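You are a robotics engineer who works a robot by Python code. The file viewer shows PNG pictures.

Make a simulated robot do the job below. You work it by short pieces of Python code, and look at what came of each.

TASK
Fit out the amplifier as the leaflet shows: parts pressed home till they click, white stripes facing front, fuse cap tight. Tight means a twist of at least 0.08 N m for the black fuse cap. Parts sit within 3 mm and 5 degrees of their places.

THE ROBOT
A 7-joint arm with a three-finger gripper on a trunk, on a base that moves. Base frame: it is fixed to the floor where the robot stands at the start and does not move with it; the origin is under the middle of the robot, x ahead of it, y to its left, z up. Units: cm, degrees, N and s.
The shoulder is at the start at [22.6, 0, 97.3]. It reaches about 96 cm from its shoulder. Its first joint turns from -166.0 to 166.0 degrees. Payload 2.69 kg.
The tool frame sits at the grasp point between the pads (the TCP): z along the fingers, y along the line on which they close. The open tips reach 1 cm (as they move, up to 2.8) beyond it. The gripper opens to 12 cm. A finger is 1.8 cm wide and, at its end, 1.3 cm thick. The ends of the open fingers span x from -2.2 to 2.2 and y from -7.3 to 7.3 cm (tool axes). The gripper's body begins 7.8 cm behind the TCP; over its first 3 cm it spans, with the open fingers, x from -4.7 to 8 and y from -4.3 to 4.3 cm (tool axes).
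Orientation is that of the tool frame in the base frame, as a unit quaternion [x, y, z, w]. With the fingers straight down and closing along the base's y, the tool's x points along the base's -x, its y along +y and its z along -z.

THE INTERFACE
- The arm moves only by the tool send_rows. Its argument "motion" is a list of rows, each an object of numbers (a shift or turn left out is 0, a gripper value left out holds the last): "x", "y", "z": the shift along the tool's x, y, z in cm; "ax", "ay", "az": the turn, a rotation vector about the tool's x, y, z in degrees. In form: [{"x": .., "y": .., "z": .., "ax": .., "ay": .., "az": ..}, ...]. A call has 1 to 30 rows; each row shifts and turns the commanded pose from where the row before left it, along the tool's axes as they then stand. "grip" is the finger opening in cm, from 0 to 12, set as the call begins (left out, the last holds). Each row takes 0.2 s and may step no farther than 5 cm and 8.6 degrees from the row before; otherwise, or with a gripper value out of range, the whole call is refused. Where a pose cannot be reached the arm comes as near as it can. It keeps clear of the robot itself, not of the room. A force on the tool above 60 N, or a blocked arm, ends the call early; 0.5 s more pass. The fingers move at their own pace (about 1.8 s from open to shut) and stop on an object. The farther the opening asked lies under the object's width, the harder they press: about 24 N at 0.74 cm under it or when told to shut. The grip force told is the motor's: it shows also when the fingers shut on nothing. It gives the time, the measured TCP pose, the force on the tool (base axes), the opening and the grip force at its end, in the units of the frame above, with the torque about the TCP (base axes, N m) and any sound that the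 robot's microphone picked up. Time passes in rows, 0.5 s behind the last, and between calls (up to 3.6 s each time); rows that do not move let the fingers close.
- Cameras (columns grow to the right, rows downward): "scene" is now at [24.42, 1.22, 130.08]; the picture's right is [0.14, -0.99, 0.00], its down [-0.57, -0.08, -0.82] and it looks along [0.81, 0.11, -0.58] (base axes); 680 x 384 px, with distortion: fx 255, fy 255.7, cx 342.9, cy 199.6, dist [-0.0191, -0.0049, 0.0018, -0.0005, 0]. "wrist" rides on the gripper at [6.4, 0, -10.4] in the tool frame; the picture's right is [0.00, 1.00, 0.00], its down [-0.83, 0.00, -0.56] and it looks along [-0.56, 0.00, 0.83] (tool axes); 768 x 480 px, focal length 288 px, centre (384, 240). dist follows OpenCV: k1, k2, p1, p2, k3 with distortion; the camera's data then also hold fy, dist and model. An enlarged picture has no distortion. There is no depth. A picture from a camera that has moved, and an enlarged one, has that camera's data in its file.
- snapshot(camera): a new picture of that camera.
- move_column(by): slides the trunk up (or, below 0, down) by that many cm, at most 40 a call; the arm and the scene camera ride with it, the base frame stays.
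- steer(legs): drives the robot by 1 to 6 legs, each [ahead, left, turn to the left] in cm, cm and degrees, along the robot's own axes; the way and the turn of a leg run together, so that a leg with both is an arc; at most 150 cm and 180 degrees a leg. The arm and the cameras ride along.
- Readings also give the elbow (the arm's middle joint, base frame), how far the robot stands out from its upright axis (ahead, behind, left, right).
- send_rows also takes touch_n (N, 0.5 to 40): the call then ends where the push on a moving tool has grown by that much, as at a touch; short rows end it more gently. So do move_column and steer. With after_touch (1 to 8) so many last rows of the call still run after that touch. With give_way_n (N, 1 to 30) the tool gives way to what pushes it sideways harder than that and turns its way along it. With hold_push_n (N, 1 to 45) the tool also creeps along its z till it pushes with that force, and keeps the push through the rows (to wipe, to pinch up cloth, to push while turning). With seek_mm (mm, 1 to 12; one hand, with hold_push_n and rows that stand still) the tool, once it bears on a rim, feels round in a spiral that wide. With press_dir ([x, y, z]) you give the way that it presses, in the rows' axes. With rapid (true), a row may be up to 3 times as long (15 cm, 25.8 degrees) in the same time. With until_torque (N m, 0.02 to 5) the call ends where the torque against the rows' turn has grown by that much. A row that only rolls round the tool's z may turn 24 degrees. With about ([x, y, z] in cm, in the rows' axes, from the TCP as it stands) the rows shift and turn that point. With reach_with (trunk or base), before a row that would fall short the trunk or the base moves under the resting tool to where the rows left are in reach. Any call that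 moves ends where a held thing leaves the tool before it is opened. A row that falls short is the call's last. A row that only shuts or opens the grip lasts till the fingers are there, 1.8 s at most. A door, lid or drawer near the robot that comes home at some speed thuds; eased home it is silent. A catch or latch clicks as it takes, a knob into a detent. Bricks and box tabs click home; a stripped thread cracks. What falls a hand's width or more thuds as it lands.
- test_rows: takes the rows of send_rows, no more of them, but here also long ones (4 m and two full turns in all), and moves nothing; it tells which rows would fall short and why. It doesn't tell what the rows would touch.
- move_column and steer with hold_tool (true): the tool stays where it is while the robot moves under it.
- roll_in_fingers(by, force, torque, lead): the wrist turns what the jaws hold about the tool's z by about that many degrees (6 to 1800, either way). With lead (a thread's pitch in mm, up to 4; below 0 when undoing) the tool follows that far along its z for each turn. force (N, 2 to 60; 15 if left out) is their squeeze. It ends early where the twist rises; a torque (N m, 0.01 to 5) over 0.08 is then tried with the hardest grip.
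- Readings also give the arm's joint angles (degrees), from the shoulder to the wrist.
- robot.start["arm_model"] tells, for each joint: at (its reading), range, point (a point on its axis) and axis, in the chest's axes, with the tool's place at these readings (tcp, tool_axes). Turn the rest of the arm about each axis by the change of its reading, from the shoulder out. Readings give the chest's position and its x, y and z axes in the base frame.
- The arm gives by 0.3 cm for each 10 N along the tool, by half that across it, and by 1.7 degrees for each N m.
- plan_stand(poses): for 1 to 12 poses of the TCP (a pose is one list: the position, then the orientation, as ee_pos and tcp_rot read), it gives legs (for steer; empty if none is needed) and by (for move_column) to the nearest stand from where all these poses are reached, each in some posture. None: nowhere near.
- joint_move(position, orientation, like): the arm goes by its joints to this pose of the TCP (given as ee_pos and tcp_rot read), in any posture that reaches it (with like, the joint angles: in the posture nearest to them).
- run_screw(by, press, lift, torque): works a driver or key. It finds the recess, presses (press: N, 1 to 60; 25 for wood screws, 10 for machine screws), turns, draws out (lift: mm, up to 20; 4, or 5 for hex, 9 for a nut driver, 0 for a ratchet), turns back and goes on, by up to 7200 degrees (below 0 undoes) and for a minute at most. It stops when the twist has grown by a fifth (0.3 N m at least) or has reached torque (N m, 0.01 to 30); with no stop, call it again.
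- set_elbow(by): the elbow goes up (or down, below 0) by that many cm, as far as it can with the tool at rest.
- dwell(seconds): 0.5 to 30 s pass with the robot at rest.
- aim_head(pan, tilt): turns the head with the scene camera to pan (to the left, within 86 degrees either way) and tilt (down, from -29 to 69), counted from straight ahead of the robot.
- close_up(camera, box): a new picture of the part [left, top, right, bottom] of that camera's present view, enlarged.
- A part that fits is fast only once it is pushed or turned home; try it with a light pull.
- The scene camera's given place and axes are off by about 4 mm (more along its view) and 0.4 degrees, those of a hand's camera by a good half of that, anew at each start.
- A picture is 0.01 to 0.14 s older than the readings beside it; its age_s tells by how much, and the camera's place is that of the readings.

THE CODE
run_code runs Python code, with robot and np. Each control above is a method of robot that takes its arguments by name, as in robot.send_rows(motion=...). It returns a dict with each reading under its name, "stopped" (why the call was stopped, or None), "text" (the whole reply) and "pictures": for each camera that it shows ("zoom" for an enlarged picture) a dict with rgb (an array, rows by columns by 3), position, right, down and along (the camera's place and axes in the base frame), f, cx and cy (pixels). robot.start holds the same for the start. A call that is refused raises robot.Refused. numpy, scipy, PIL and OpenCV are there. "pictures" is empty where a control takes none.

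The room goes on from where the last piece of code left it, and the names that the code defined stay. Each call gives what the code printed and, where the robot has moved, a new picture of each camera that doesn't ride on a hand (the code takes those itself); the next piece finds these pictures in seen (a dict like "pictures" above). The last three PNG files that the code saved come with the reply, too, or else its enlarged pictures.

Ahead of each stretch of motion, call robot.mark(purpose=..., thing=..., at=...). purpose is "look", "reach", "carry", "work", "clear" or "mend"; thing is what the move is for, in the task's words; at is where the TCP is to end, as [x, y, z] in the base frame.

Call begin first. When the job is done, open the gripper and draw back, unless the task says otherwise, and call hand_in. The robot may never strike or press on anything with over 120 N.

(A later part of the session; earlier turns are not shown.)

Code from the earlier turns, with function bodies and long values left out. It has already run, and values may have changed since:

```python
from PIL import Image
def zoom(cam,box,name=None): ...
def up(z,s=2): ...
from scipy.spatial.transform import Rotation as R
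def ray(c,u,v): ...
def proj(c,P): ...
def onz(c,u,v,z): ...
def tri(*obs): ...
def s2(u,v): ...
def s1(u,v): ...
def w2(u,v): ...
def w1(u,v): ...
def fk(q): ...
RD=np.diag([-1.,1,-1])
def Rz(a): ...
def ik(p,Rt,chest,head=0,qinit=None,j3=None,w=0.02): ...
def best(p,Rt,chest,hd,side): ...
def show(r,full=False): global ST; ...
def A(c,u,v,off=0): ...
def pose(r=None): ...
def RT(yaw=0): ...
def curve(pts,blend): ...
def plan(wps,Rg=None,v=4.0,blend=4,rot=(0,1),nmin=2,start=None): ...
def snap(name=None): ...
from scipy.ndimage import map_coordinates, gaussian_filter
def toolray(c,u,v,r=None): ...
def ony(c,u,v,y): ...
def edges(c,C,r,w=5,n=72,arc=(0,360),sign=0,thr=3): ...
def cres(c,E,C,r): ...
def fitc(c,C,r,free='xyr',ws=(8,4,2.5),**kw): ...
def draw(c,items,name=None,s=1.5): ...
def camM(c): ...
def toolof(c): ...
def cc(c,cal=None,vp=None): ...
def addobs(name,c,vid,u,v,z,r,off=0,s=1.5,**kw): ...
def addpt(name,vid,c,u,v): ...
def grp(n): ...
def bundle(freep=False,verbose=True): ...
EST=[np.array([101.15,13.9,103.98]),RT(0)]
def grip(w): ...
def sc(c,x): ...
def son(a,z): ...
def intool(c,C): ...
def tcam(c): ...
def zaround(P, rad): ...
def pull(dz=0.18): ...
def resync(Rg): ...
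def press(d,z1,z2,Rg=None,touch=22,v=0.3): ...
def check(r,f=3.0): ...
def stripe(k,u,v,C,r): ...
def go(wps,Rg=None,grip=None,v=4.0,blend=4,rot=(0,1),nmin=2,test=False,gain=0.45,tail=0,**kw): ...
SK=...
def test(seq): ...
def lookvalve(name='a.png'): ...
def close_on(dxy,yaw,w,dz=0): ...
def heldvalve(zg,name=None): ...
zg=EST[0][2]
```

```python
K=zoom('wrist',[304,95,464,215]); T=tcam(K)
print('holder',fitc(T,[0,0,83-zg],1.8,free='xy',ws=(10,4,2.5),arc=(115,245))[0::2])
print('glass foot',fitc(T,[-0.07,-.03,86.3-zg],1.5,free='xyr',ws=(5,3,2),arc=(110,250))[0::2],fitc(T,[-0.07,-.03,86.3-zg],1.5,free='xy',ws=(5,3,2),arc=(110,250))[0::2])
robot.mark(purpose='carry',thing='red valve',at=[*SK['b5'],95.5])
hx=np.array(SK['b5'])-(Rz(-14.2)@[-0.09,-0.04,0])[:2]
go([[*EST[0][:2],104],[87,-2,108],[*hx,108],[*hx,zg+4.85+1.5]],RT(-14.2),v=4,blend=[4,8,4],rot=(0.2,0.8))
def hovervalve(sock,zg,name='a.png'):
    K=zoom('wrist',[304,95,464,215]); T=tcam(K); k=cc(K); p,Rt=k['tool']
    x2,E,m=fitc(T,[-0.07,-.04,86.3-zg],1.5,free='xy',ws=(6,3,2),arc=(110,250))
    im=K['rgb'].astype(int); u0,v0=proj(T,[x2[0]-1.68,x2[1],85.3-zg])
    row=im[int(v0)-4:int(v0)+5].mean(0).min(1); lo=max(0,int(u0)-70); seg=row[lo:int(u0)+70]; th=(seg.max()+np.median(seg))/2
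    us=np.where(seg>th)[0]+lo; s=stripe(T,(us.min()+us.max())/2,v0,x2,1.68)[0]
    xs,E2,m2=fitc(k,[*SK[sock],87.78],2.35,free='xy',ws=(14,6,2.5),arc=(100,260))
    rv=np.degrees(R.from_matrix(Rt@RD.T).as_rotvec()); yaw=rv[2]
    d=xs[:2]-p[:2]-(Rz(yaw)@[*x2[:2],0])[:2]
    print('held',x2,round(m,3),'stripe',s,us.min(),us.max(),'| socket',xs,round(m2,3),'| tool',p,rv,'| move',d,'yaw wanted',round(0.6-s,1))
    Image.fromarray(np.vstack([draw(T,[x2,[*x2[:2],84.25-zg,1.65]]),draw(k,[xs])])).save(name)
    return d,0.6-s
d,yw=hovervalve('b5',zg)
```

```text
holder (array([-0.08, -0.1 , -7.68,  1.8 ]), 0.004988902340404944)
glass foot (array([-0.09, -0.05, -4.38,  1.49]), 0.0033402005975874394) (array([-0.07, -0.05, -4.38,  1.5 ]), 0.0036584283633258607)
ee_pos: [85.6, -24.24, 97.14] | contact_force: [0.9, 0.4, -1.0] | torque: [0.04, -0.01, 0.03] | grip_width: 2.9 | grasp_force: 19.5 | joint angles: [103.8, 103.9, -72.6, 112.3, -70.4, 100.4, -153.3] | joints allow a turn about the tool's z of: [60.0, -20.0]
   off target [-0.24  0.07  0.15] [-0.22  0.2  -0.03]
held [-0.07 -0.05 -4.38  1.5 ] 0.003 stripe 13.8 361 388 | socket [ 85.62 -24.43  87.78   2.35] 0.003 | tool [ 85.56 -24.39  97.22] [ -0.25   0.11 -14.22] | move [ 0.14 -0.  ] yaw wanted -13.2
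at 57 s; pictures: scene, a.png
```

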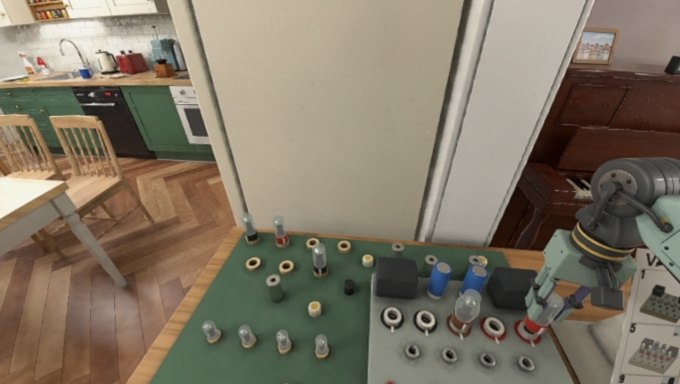

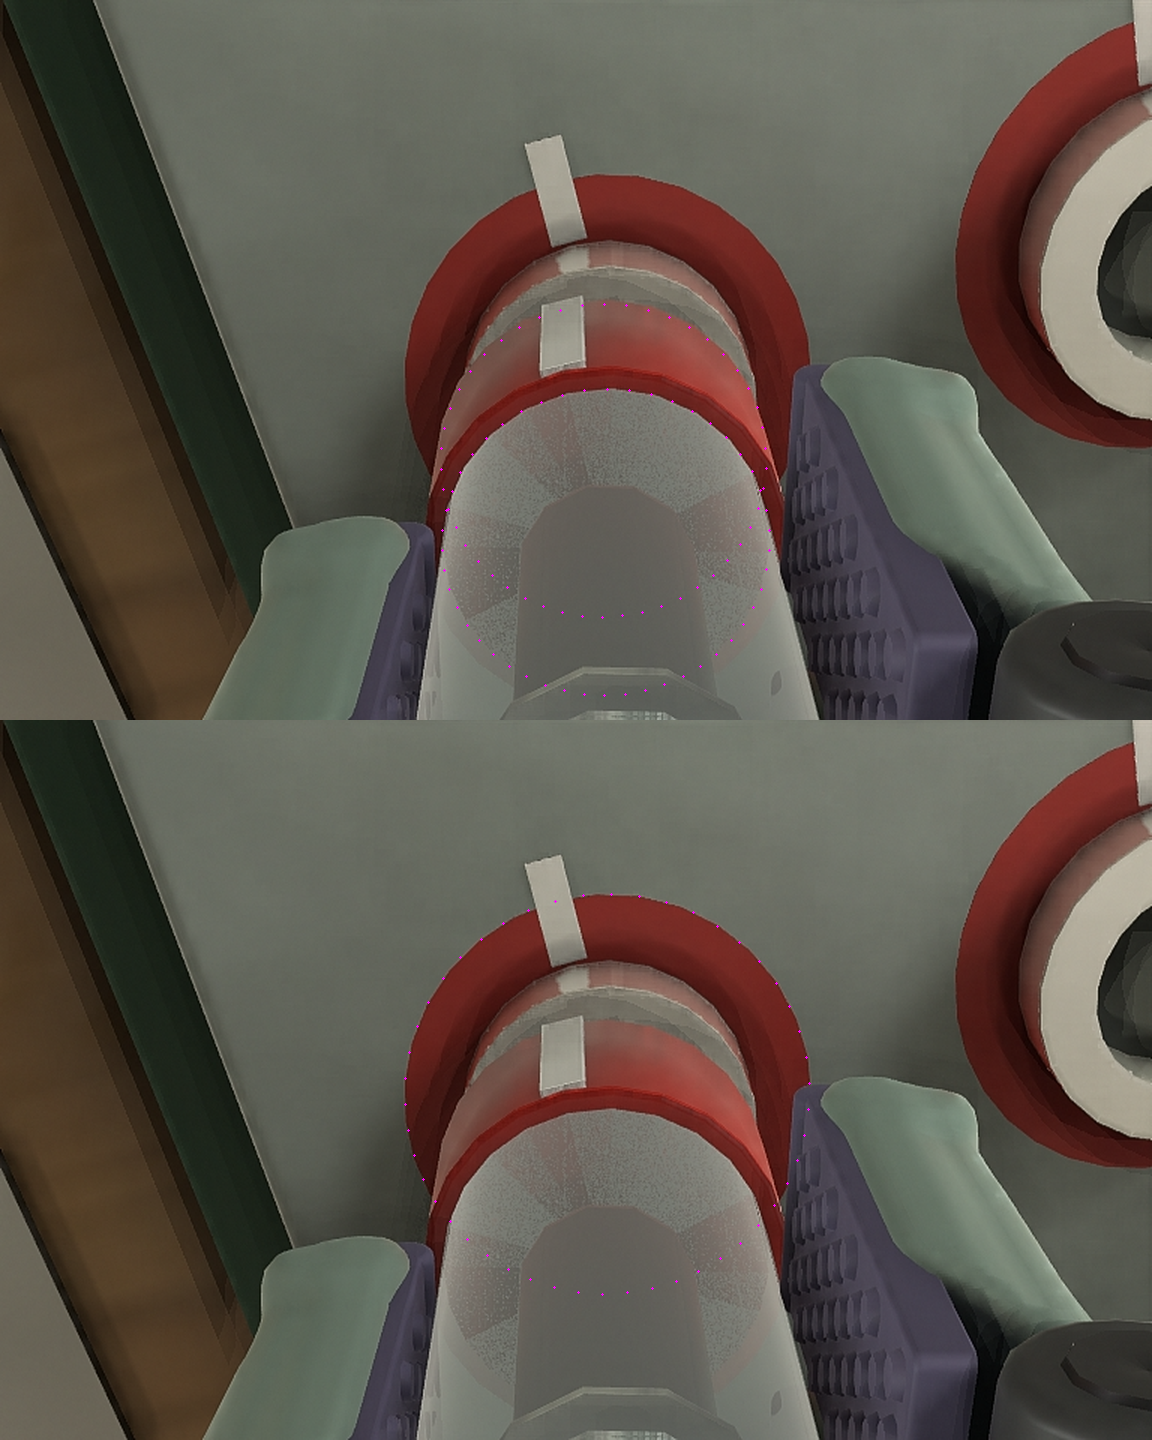

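```python
def check(r,f=2.5):
    dz=float(np.clip((r['contact_force'][2]+f)*0.043,0.12,1.4)); return pull(dz)
def seat(d,yaw,zseat,over=0.9,touch=22):
    tg=EST[0][:2]+np.array(d)
    r=go([[*tg,EST[0][2]-0.35],[*tg,zseat-over]],RT(yaw),v=0.3,blend=0.3,touch_n=touch,rot=(0,0.2))
    if 'snap' in r['text'] or 'click' in r['text']: r=check(r)
    else: print('NO CLICK')
    return r
robot.mark(purpose='work',thing='red valve',at=[*SK['b5'],95.5])
r=seat(d,yw,zg+4.85)
K1=zoom('wrist',[284,90,484,230],'a.png')
```

```text
ee_pos: [85.64, -24.31, 95.54] | contact_force: [-1.8, 2.6, 20.0] | torque: [0.13, -0.02, 0.03] | grip_width: 2.9 | grasp_force: 19.3 | joint angles: [103.8, 102.3, -74.1, 113.3, -72.2, 99.2, -153.9] | joints allow a turn about the tool's z of: [80.0, -20.0] | heard: snap
   off target [-0.11  0.02  0.86] [-0.02 -0.21 -0.15]
ee_pos: [85.65, -24.31, 95.55] | contact_force: [0.2, 0.8, -2.9] | mean force: [0.03, 0.64, -3.1] | torque: [0.04, -0.08, 0.04] | grip_width: 2.9 | grasp_force: 19.6 | joint angles: [103.9, 102.4, -73.9, 113.3, -72.0, 99.4, -153.8] | joints allow a turn about the tool's z of: [70.0, -20.0]
at 61 s; pictures: scene, a.png
```

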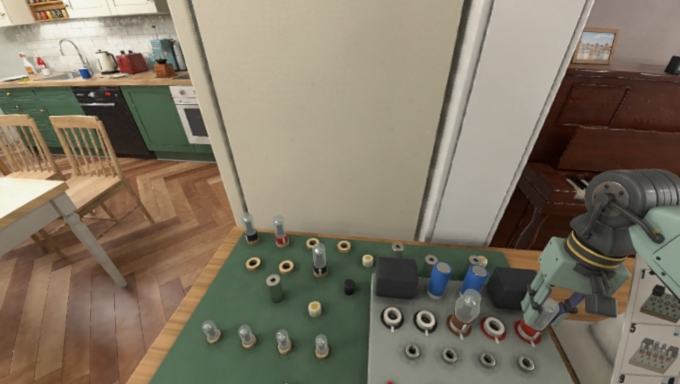

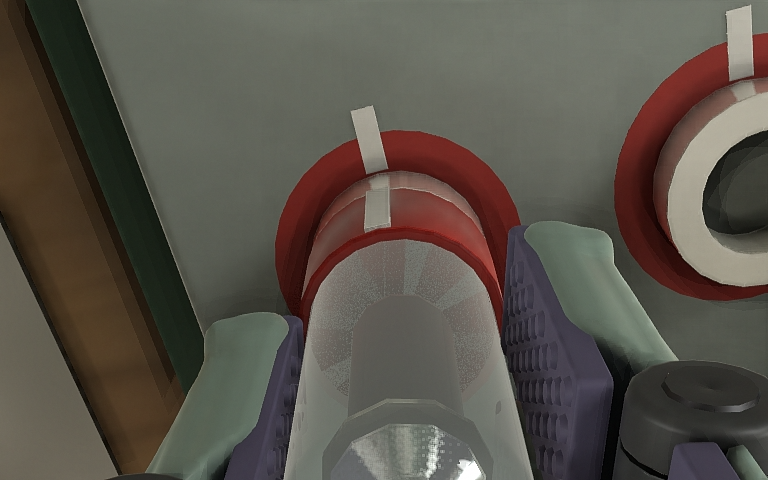

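```python
robot.mark(purpose='clear',thing='red valve',at=[*SK['b5'],103])
grip(4.5); resync(RT(yw)); EST[0][2]+=0.15
test([([85.7,-24.4,104],-13),([107.26,31.66,100.5],30),([107.26,31.66,90.5],30),([107.26,31.66,103],30),([87,-2,108],0),([85.65,-18,108],-10)])
robot.mark(purpose='reach',thing='red valve',at=[107.26,31.66,90.6])
go([[*EST[0][:2],104.5],[107.26,31.66,101],[107.26,31.66,90.6]],RT(30),v=4,blend=[3,4.5],rot=(0.25,0.8))
T,xb=lookvalve()
```

```text
ee_pos: [85.73, -24.31, 95.75] | contact_force: [-0.8, 0.0, -0.7] | mean force: [-0.38, 0.2, -0.92] | torque: [0.02, 0.01, 0.03] | grip_width: 4.51 | grasp_force: 0.1 | joint angles: [103.8, 102.5, -73.9, 113.2, -71.9, 99.5, -153.9] | joints allow a turn about the tool's z of: [70.0, -20.0]
every row is in reach
ee_pos: [107.52, 31.61, 90.45] | contact_force: [0.6, -0.1, 0.0] | torque: [0.04, 0.0, 0.01] | grip_width: 4.51 | grasp_force: 0.0 | joint angles: [15.8, 104.2, -90.4, 82.6, -76.0, 91.3, -142.7] | joints allow a turn about the tool's z of: [320.0, -30.0]
   off target [ 0.26 -0.04 -0.19] [ 0.06 -0.23 -0.23]
foot [ 0.21 -0.03 -7.38  1.8 ] 0.022 50 [107.52  31.64  90.38]
at 67 s; pictures: scene, a.png
```

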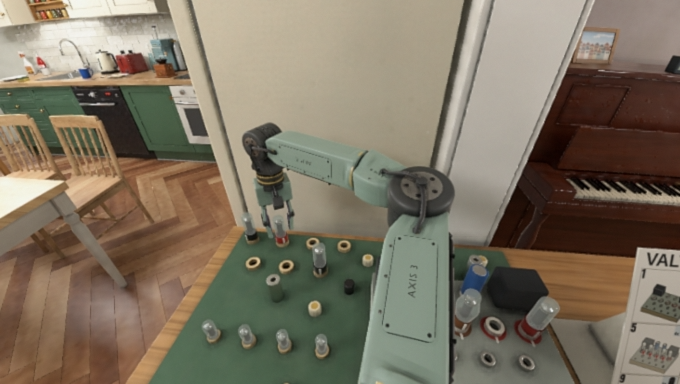

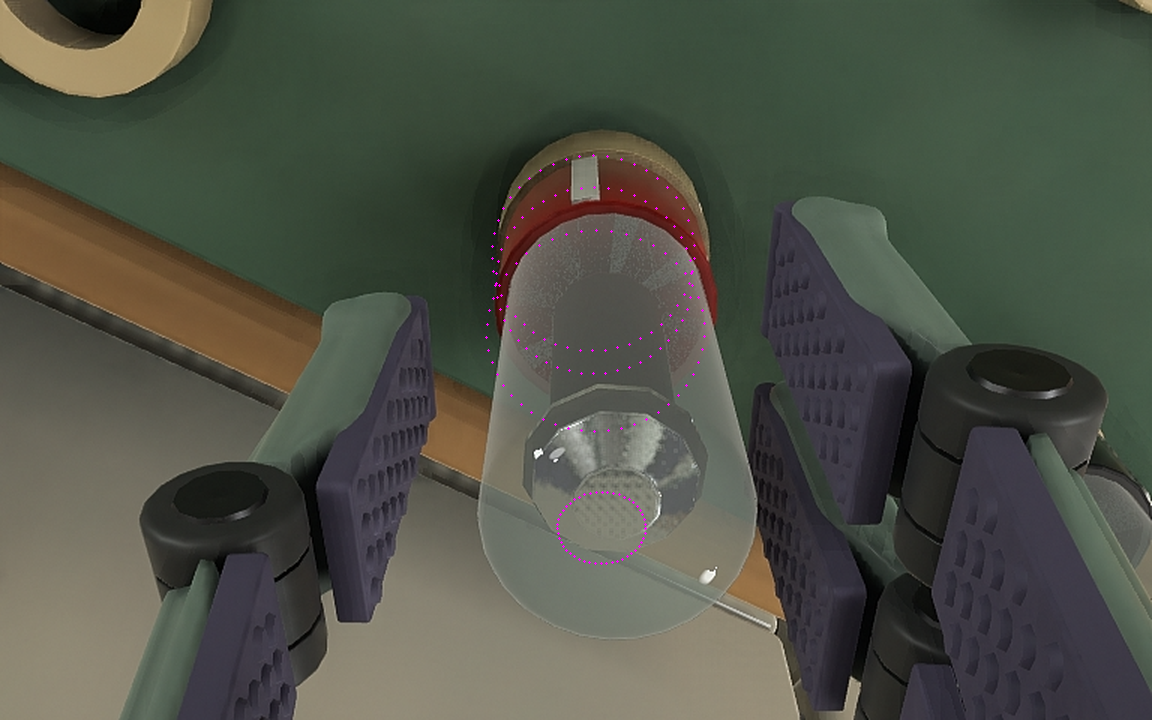

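```python
def wt(c,P):
    p,Rt=cc(c)['tool']; return RD@Rt.T@(np.array(P,float)-p)
def lookvalve(P,name='a.png'):
    G1=zoom('wrist',[284,100,484,300]); T=tcam(G1); p=cc(G1)['tool'][0]
    xb,E,m=fitc(T,wt(G1,[*P,83]),1.8,free='xy',ws=(7,4,2.5),arc=(115,245)); print('foot',xb,round(m,3),len(E),p)
    xg,E,m=fitc(T,[*xb[:2],86.3-p[2]],1.5,free='xy',ws=(4,2.5),arc=(110,250)); print('glass',xg,round(m,3))
    draw(T,[xb,xg,[*xg[:2],91.35-p[2],.49]],name); return T,xg
T,xg=lookvalve([107.26,31.66])
```

```text
foot [-0.22  0.11 -7.37  1.8 ] 0.005 72 [107.52  31.64  90.38]
glass [-0.2   0.11 -4.08  1.5 ] 0.005
at 67 s; pictures: a.png
```

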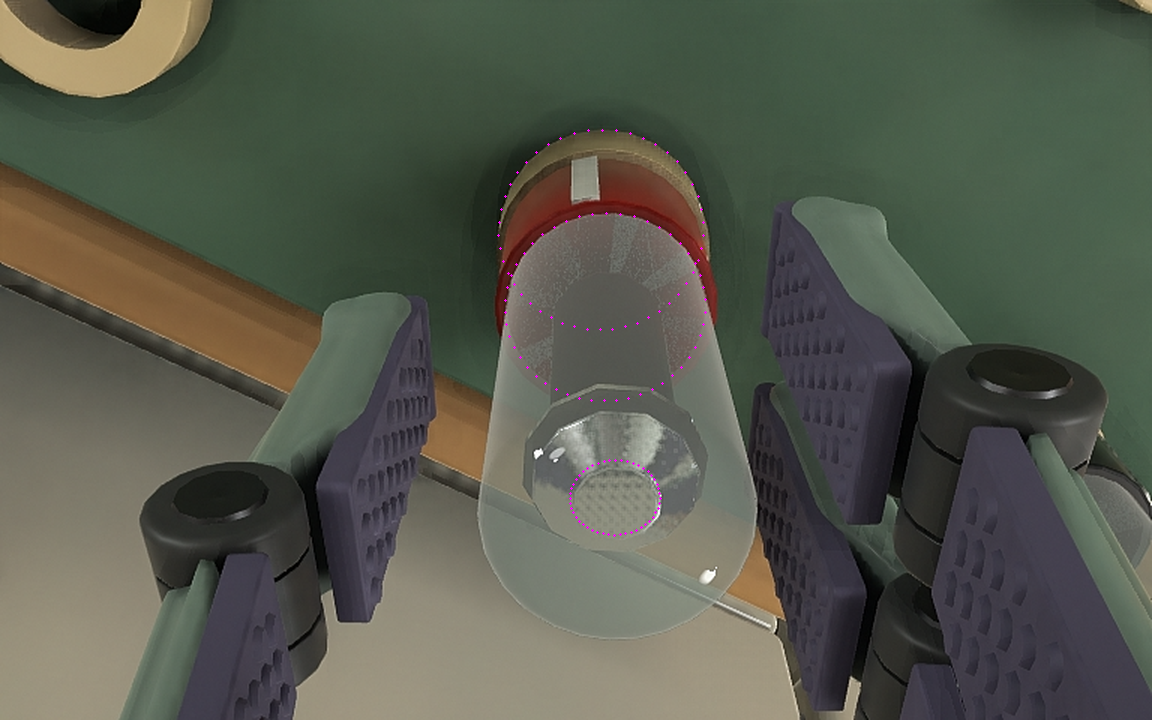

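```python
def heldvalve(zg):
    K=zoom('wrist',[304,95,464,215]); T=tcam(K)
    x2,E,m=fitc(T,[-0.05,-.04,86.3-zg],1.5,free='xy',ws=(6,3,2),arc=(110,250))
    im=K['rgb'].astype(int); u0,v0=proj(T,[x2[0]-1.68,x2[1],85.3-zg])
    row=im[int(v0)-4:int(v0)+5].mean(0).min(1); lo=max(0,int(u0)-70); seg=row[lo:int(u0)+70]; th=(seg.max()+np.median(seg))/2
    us=np.where(seg>th)[0]+lo; s=stripe(T,(us.min()+us.max())/2,v0,x2,1.68)[0]
    print('held',x2,round(m,3),'stripe',s,us.min(),us.max()); return x2,s
def pz(): return (pose()[0][2]+toolof(robot.snapshot(camera='wrist')['pictures']['wrist'])[0][2])/2
close_on(xg[:2]+[0.03,0.04],30,1.9)
zg=pz(); x2,sa=heldvalve(zg); yw=0.6-sa
assert 2.7<ST['grip_width']<3.1 and abs(sa-11)<4
robot.mark(purpose='carry',thing='red valve',at=[*SK['b4'],zg+4.85])
hx=np.array(SK['b4'])-(Rz(yw)@[*x2[:2],0])[:2]
go([[*EST[0][:2],103.5],[88,-1,108],[*hx,108],[*hx,zg+4.85+1.5]],RT(yw),v=4,blend=[4,8,3],rot=(0.15,0.8))
d,yw=hovervalve('b4',zg)
```

```text
ee_pos: [107.2, 31.59, 90.48] | contact_force: [-0.3, -0.6, 0.4] | mean force: [-0.27, -0.34, 0.28] | torque: [-0.01, -0.02, 0.01] | grip_width: 2.92 | grasp_force: 21.2 | joint angles: [15.8, 104.1, -90.3, 82.7, -75.8, 91.5, -143.1] | joints allow a turn about the tool's z of: [320.0, -30.0]
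   off target [ 0.1  -0.04 -0.09] [0.1  0.13 0.24]
held [-0.   -0.04 -4.12  1.5 ] 0.003 stripe 9.9 369 398
ee_pos: [85.61, -17.96, 96.92] | contact_force: [-0.4, -0.3, -0.5] | torque: [-0.02, 0.01, -0.02] | grip_width: 2.92 | grasp_force: 21.5 | joint angles: [101.4, 102.8, -69.7, 120.7, -68.5, 100.2, -147.0] | joints allow a turn about the tool's z of: [60.0, -30.0]
   off target [-0.06  0.04  0.11] [-0.27 -0.06 -0.03]
held [-0.   -0.04 -4.12  1.5 ] 0.004 stripe 9.5 370 399 | socket [ 85.64 -17.96  87.78   2.35] 0.003 | tool [ 85.59 -17.89  96.85] [-0.19 -0.04 -9.14] | move [ 0.06 -0.03] yaw wanted -8.9
at 73 s; pictures: scene, a.png
```

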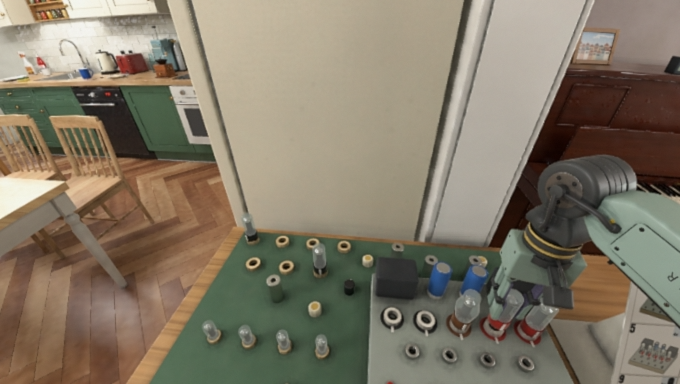

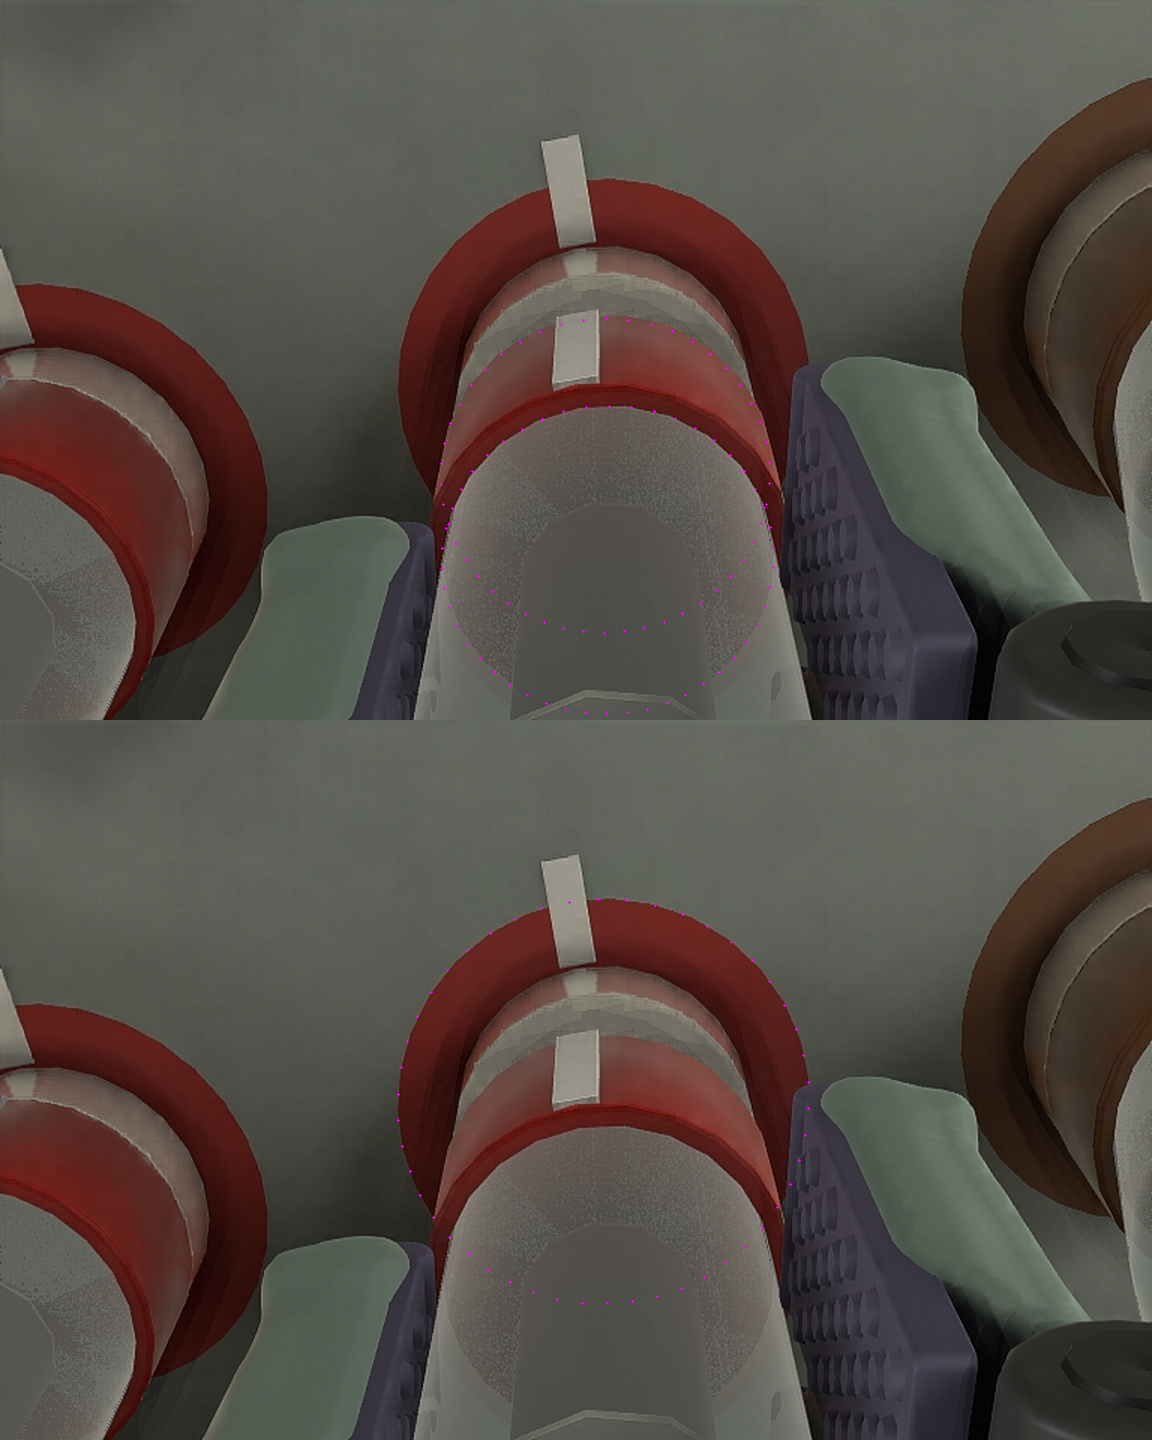

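```python
def holds(r): return 'mean force' in r and r['mean force'][2]<-1.5
robot.mark(purpose='work',thing='red valve',at=[*SK['b4'],zg+4.85])
r=seat(d,yw,zg+4.85)
K1=zoom('wrist',[284,90,484,230],'b.png')
assert holds(r)
robot.mark(purpose='clear',thing='red valve',at=[*SK['b4'],103])
grip(4.3); resync(RT(yw)); EST[0][2]+=0.05
test([([85.7,-18,104],-9),([107.2,40.65,100.5],-30),([107.2,40.65,90.5],-30),([107.2,40.65,97],-30),([104,38,103],-30),([87,5,103],0),([85.5,-5.2,102],1)])
```

```text
ee_pos: [85.56, -17.81, 95.29] | contact_force: [-0.6, -0.1, 3.7] | torque: [-0.03, 0.0, 0.0] | grip_width: 2.92 | grasp_force: 21.3 | joint angles: [101.4, 101.5, -71.3, 121.8, -70.4, 99.3, -146.8] | joints allow a turn about the tool's z of: [70.0, -30.0] | heard: snap | stopped in row 12: the force on the tool changed by as much as was asked; the commanded pose now lies on the row's line, as far along as the tool got
STOPPED
   off target [-0.14  0.16  0.88] [-0.28 -0.09 -0.4 ]
ee_pos: [85.57, -17.82, 95.29] | contact_force: [-0.1, 0.4, -5.6] | mean force: [-0.1, -0.22, -5.47] | torque: [-0.02, 0.01, 0.02] | grip_width: 2.92 | grasp_force: 21.2 | joint angles: [101.4, 101.5, -71.3, 121.8, -70.3, 99.3, -146.8] | joints allow a turn about the tool's z of: [70.0, -30.0]
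ee_pos: [85.57, -17.83, 95.3] | contact_force: [-0.5, -0.6, -0.1] | mean force: [-0.24, 0.12, -0.28] | torque: [-0.03, 0.01, 0.03] | grip_width: 4.31 | grasp_force: 0.0 | joint angles: [101.4, 101.5, -71.4, 121.7, -70.4, 99.3, -146.8] | joints allow a turn about the tool's z of: [70.0, -30.0]
every row is in reach
at 78 s; pictures: scene, b.png
```

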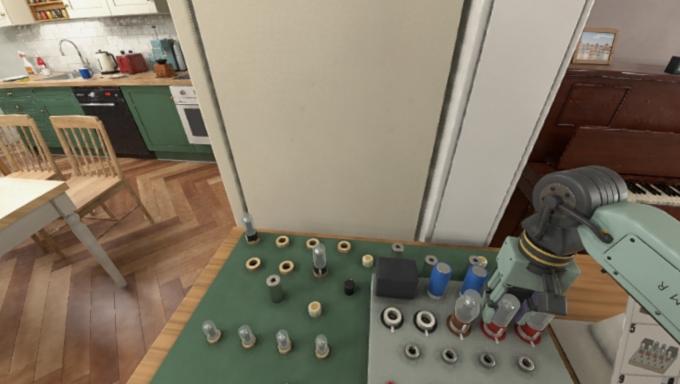

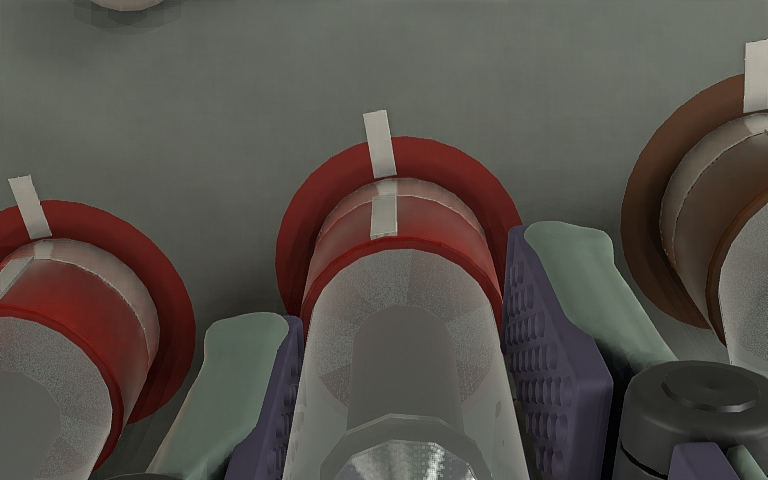

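```python
EST[0][2]+=0.1
robot.mark(purpose='reach',thing='black valve',at=[107.2,40.64,90.6])
go([[*EST[0][:2],104.5],[107.15,40.64,100.5],[107.15,40.64,90.6]],RT(-28),grip=4.6,v=4,blend=[3,4.5],rot=(0.25,0.8))
T,xg=lookvalve([107.2,40.64])
```

```text
ee_pos: [107.27, 40.61, 90.86] | contact_force: [-0.2, 0.2, 0.0] | torque: [-0.04, -0.01, -0.01] | grip_width: 4.58 | grasp_force: 0.1 | joint angles: [1.5, 105.1, -94.5, 69.8, -74.3, 91.0, -84.3] | joints allow a turn about the tool's z of: [260.0, -80.0]
   off target [0.1  0.01 0.22] [ 0.07 -0.05  0.24]
foot [-0.06 -0.02 -7.77  1.8 ] 0.02 53 [107.22  40.68  90.77]
glass [-0.11 -0.   -4.47  1.5 ] 0.021
at 83 s; pictures: scene, a.png
```

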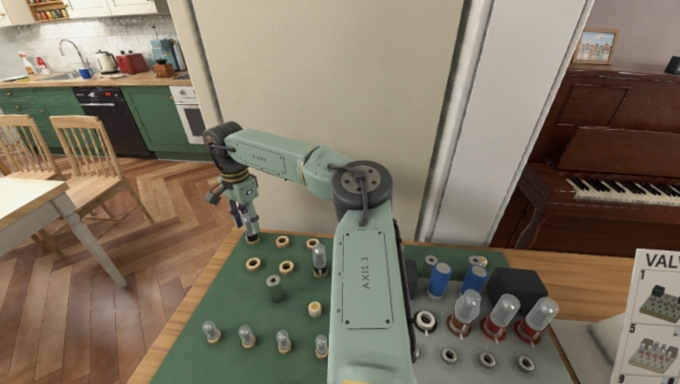

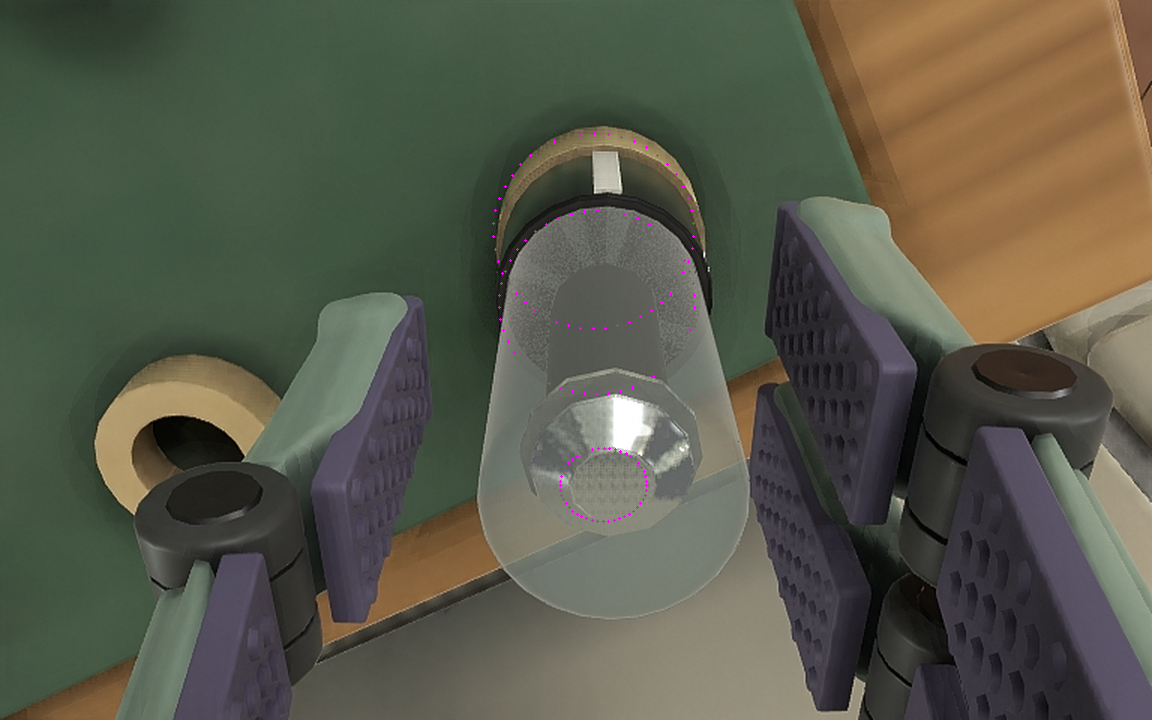

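```python
def findc(c,C,r,arc=(0,360),sign=0,span=0.4,free='xy',col=None):
    if '_g' not in c: c['_g']=gaussian_filter(c['rgb'].astype(float),(0.7,0.7,0))
    im=gaussian_filter(c['rgb'].astype(float),(1.5,1.5,0))
    th=np.radians(np.linspace(arc[0],arc[1],48,endpoint=False)); U=np.stack([np.cos(th),np.sin(th),0*th],1); C=np.array(C,float)
    e=2.5*np.linalg.norm(C-c['position'])/c['f']; bst=(-1e9,None)
    g=np.arange(-span,span+.001,0.025)
    for dx in g:
        for dy in g:
            Cc=C+[dx,dy,0]; a=proj(c,Cc+(r-e)*U); b=proj(c,Cc+(r+e)*U)
            ia=im[np.clip(a[:,1].round().astype(int),0,im.shape[0]-1),np.clip(a[:,0].round().astype(int),0,im.shape[1]-1)]
            ib=im[np.clip(b[:,1].round().astype(int),0,im.shape[0]-1),np.clip(b[:,0].round().astype(int),0,im.shape[1]-1)]
            df=ib-ia
            s=np.linalg.norm(df,axis=1) if sign==0 else sign*(df.sum(1) if col is None else df@col)
            s=np.mean(np.sign(s)*np.sqrt(np.abs(s)))
            if s>bst[0]: bst=(s,Cc)
    return fitc(c,bst[1],r,free=free,ws=(3,2),arc=arc,sign=sign if col is None else 0)
def lookvalve(P,name='a.png'):
    G1=zoom('wrist',[284,100,484,300]); T=tcam(G1); p=cc(G1)['tool'][0]
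    xb,E,m=findc(T,wt(G1,[*P,83]),1.8,arc=(115,245),sign=-1,col=np.array([1,-1,0])); print('foot',xb,round(m,3),len(E),p)
    xg,E,m=findc(T,[*xb[:2],86.3-p[2]],1.5,arc=(110,250),sign=-1,span=.15); print('glass',xg,round(m,3))
    draw(T,[xb,xg,[*xg[:2],91.35-p[2],.49]],name); return T,xg
T,xg=lookvalve([107.2,40.64])
```

```text
foot [-0.18  0.08 -7.77  1.8 ] 0.005 72 [107.22  40.68  90.77]
glass [-0.17  0.08 -4.47  1.5 ] 0.003
at 83 s; pictures: a.png
```

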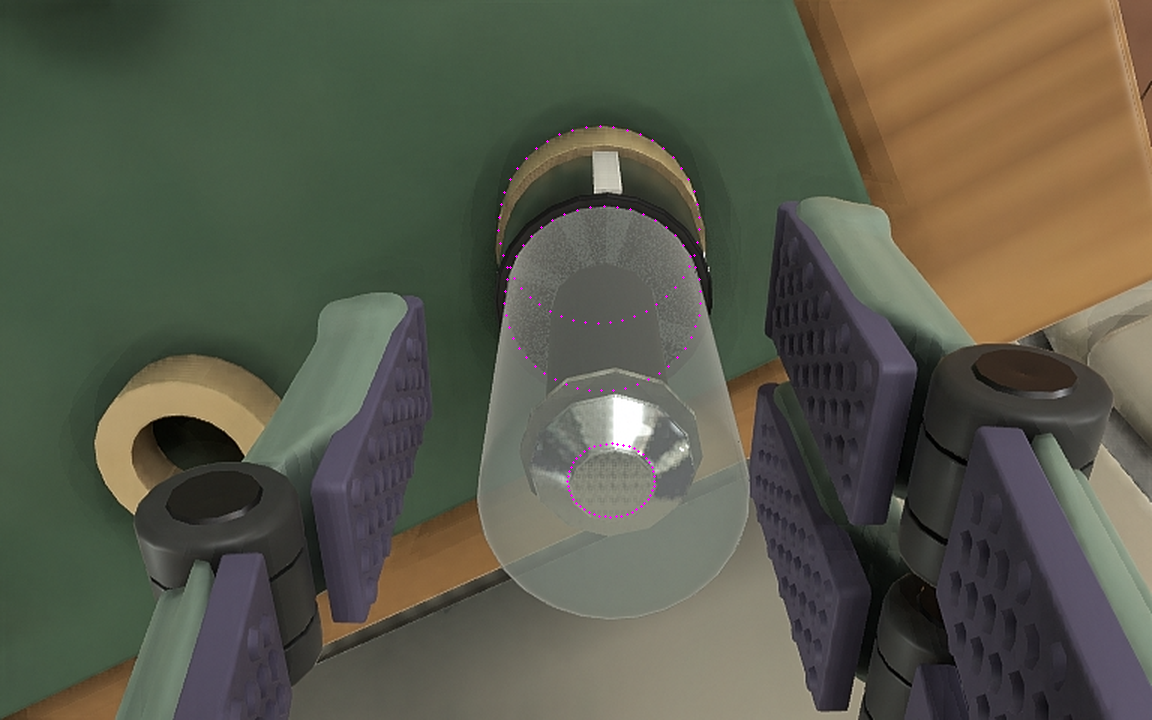

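```python
close_on(xg[:2]+[0.03,0.04],-28,1.9,-0.1)
zg=pz(); x2,sa=heldvalve(zg); yw=0.6-sa
assert 2.7<ST['grip_width']<3.1 and abs(sa+3)<4
robot.mark(purpose='carry',thing='black valve',at=[*SK['b2'],zg+4.85])
hx=np.array(SK['b2'])-(Rz(yw)@[*x2[:2],0])[:2]
go([[*EST[0][:2],103.3],[87,7,103.5],[*hx,103],[*hx,zg+4.85+1.5]],RT(yw),v=4,blend=[5,8,3],rot=(0.15,0.8))
d,yw=hovervalve('b2',zg)
```

```text
ee_pos: [107.05, 40.72, 90.68] | contact_force: [0.6, 0.2, 0.3] | mean force: [-0.07, -0.05, 0.21] | torque: [-0.02, 0.07, 0.01] | grip_width: 2.9 | grasp_force: 21.5 | joint angles: [1.5, 105.0, -94.5, 70.0, -74.3, 90.9, -84.0] | joints allow a turn about the tool's z of: [260.0, -90.0]
   off target [-0.08 -0.1   0.07] [ 0.08 -0.07  0.2 ]
held [-0.04 -0.04 -4.37  1.5 ] 0.004 stripe -2.3 395 423
ee_pos: [85.17, -5.13, 97.13] | contact_force: [-0.4, -0.5, -1.0] | torque: [0.01, -0.02, 0.02] | grip_width: 2.9 | grasp_force: 21.1 | joint angles: [89.6, 103.2, -64.8, 131.4, -63.2, 99.3, -135.8] | joints allow a turn about the tool's z of: [40.0, -40.0]
   off target [-0.3   0.01  0.09] [-0.05  0.05 -0.11]
held [-0.04 -0.04 -4.37  1.5 ] 0.004 stripe -2.4 395 424 | socket [85.43 -5.1  87.78  2.35] 0.003 | tool [85.31 -5.15 97.08] [-0.1   0.1   2.94] | move [0.15 0.09] yaw wanted 3.0
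at 88 s; pictures: scene, a.png
```

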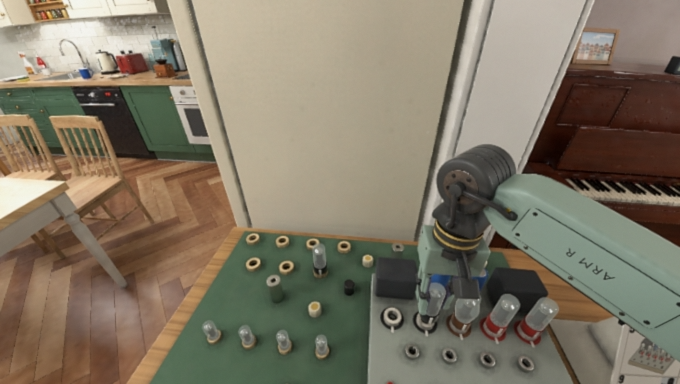

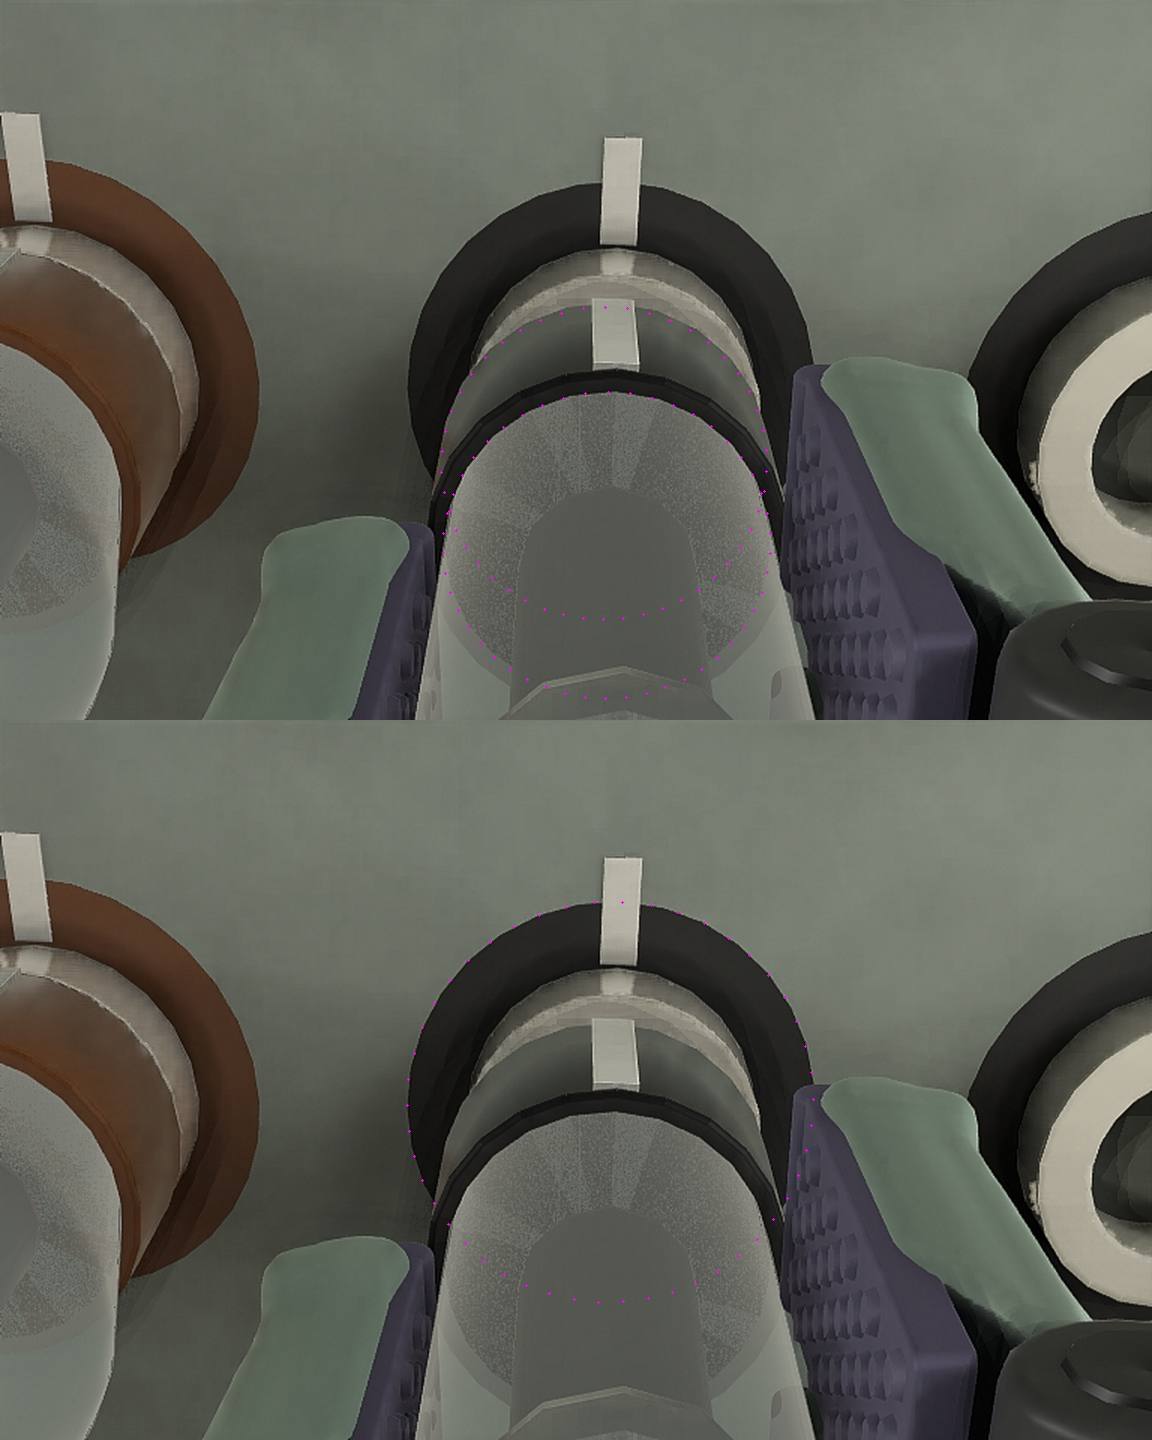

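```python
def release(thing,w,yaw,r,zup=103):
    assert holds(r)
    robot.mark(purpose='clear',thing=thing,at=[float(EST[0][0]),float(EST[0][1]),zup])
    z0=pose(r)[0][2]; f=r['mean force'][2]
    grip(w); resync(RT(yaw)); EST[0][2]=max(EST[0][2],z0-f*0.025)
robot.mark(purpose='work',thing='black valve',at=[*SK['b2'],zg+4.85])
r=seat(d,yw,zg+4.85)
K1=zoom('wrist',[284,90,484,230],'b.png')
release('black valve',4.4,yw,r)
robot.mark(purpose='reach',thing='black valve',at=[98.35,18.6,90.6])
go([[*EST[0][:2],103.5],[98.3,18.6,100.5],[98.3,18.6,90.5]],RT(10),v=4,blend=[3,4.5],rot=(0.25,0.8))
T,xg=lookvalve([98.37,18.6])
```

```text
ee_pos: [85.38, -5.02, 95.65] | contact_force: [-0.5, -1.4, -0.2] | torque: [0.02, 0.01, 0.02] | grip_width: 2.9 | grasp_force: 21.4 | joint angles: [89.5, 102.1, -66.6, 132.8, -65.4, 98.3, -135.2] | joints allow a turn about the tool's z of: [50.0, -40.0] | heard: snap | stopped in row 12: the force on the tool changed by as much as was asked; the commanded pose now lies on the row's line, as far along as the tool got
STOPPED
   off target [-0.09  0.01  0.98] [-0.26 -0.2  -0.28]
ee_pos: [85.38, -5.05, 95.66] | contact_force: [0.8, -3.9, -3.4] | mean force: [-0.08, -1.35, -2.74] | torque: [-0.14, -0.01, 0.05] | grip_width: 2.9 | grasp_force: 21.0 | joint angles: [89.6, 101.9, -66.6, 132.7, -65.3, 98.3, -135.3] | joints allow a turn about the tool's z of: [50.0, -40.0]
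ee_pos: [85.39, -5.05, 95.66] | contact_force: [1.0, -0.4, -0.1] | mean force: [-0.15, 0.03, -0.15] | torque: [0.01, 0.01, 0.0] | grip_width: 4.38 | grasp_force: 0.0 | joint angles: [89.6, 101.9, -66.6, 132.7, -65.3, 98.3, -135.3] | joints allow a turn about the tool's z of: [50.0, -40.0]
ee_pos: [98.22, 18.7, 90.23] | contact_force: [0.4, 0.1, -0.4] | torque: [0.0, -0.01, -0.02] | grip_width: 4.38 | grasp_force: 0.1 | joint angles: [41.3, 104.5, -83.8, 112.5, -74.1, 90.3, -117.8] | joints allow a turn about the tool's z of: [290.0, -50.0]
   off target [-0.02  0.04 -0.25] [-0.22  0.2  -0.21]
foot [ 0.02 -0.04 -7.27  1.8 ] 0.005 72 [98.34 18.58 90.27]
glass [ 0.01 -0.04 -3.97  1.5 ] 0.004
at 97 s; pictures: scene, b.png, a.png
```

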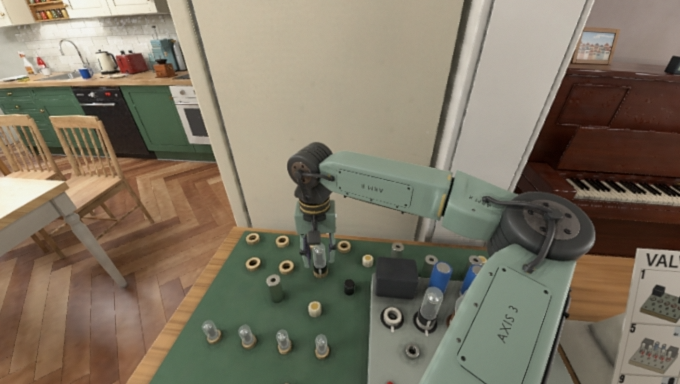

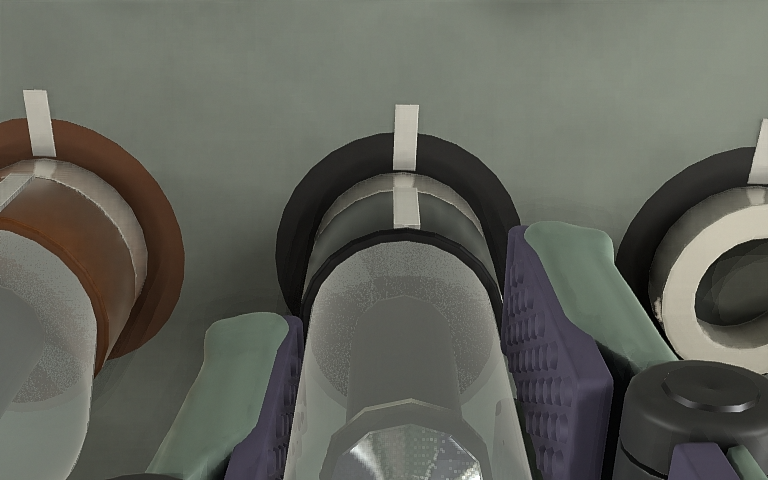

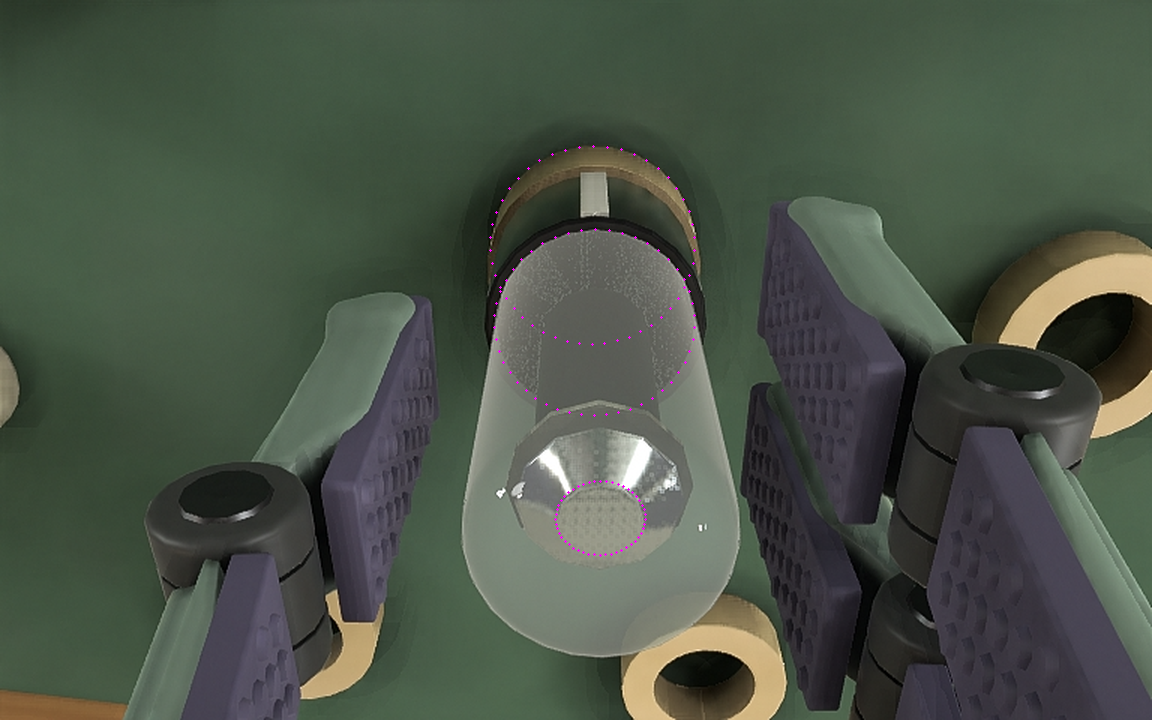

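```python
FC1=zaround([94.3,10.8,84.5],2.2); Image.fromarray(FC1['rgb']).save('b.png')
grip(1.9)
zg=pz(); x2,sa=heldvalve(zg); yw=0.6-sa
assert 2.7<ST['grip_width']<3.1 and abs(sa-1)<4
robot.mark(purpose='carry',thing='black valve',at=[*SK['b1'],zg+4.85])
hx=np.array(SK['b1'])-(Rz(yw)@[*x2[:2],0])[:2]
go([[*EST[0][:2],102.7],[*hx,102.7],[*hx,zg+4.85+1.5]],RT(yw),v=4,blend=[6,3],rot=(0.15,0.8))
d,yw=hovervalve('b1',zg)
```

```text
ee_pos: [98.2, 18.71, 90.25] | contact_force: [-0.4, 0.5, 0.4] | mean force: [-0.19, -0.17, -0.03] | torque: [0.0, 0.01, -0.01] | grip_width: 2.95 | grasp_force: 22.2 | joint angles: [41.5, 104.3, -83.7, 112.5, -74.1, 90.2, -118.2] | joints allow a turn about the tool's z of: [290.0, -50.0]
held [ 0.03 -0.06 -3.97  1.5 ] 0.004 stripe 0.5 388 417
ee_pos: [85.35, 1.18, 96.56] | contact_force: [-0.6, 0.5, -0.2] | torque: [0.01, -0.05, -0.01] | grip_width: 2.95 | grasp_force: 21.8 | joint angles: [80.2, 103.5, -64.4, 134.3, -62.2, 97.7, -121.2] | joints allow a turn about the tool's z of: [40.0, -60.0]
   off target [-0.01 -0.06 -0.07] [ 0.22 -0.08  0.34]
held [-0.09  0.02 -3.97  1.5 ] 0.006 stripe 3.5 388 416 | socket [85.36  1.26 87.78  2.35] 0.003 | tool [85.43  1.22 96.54] [ 0.32 -0.05  0.64] | move [0.02 0.02] yaw wanted -2.9
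at 100 s; pictures: scene, b.png, a.png
```

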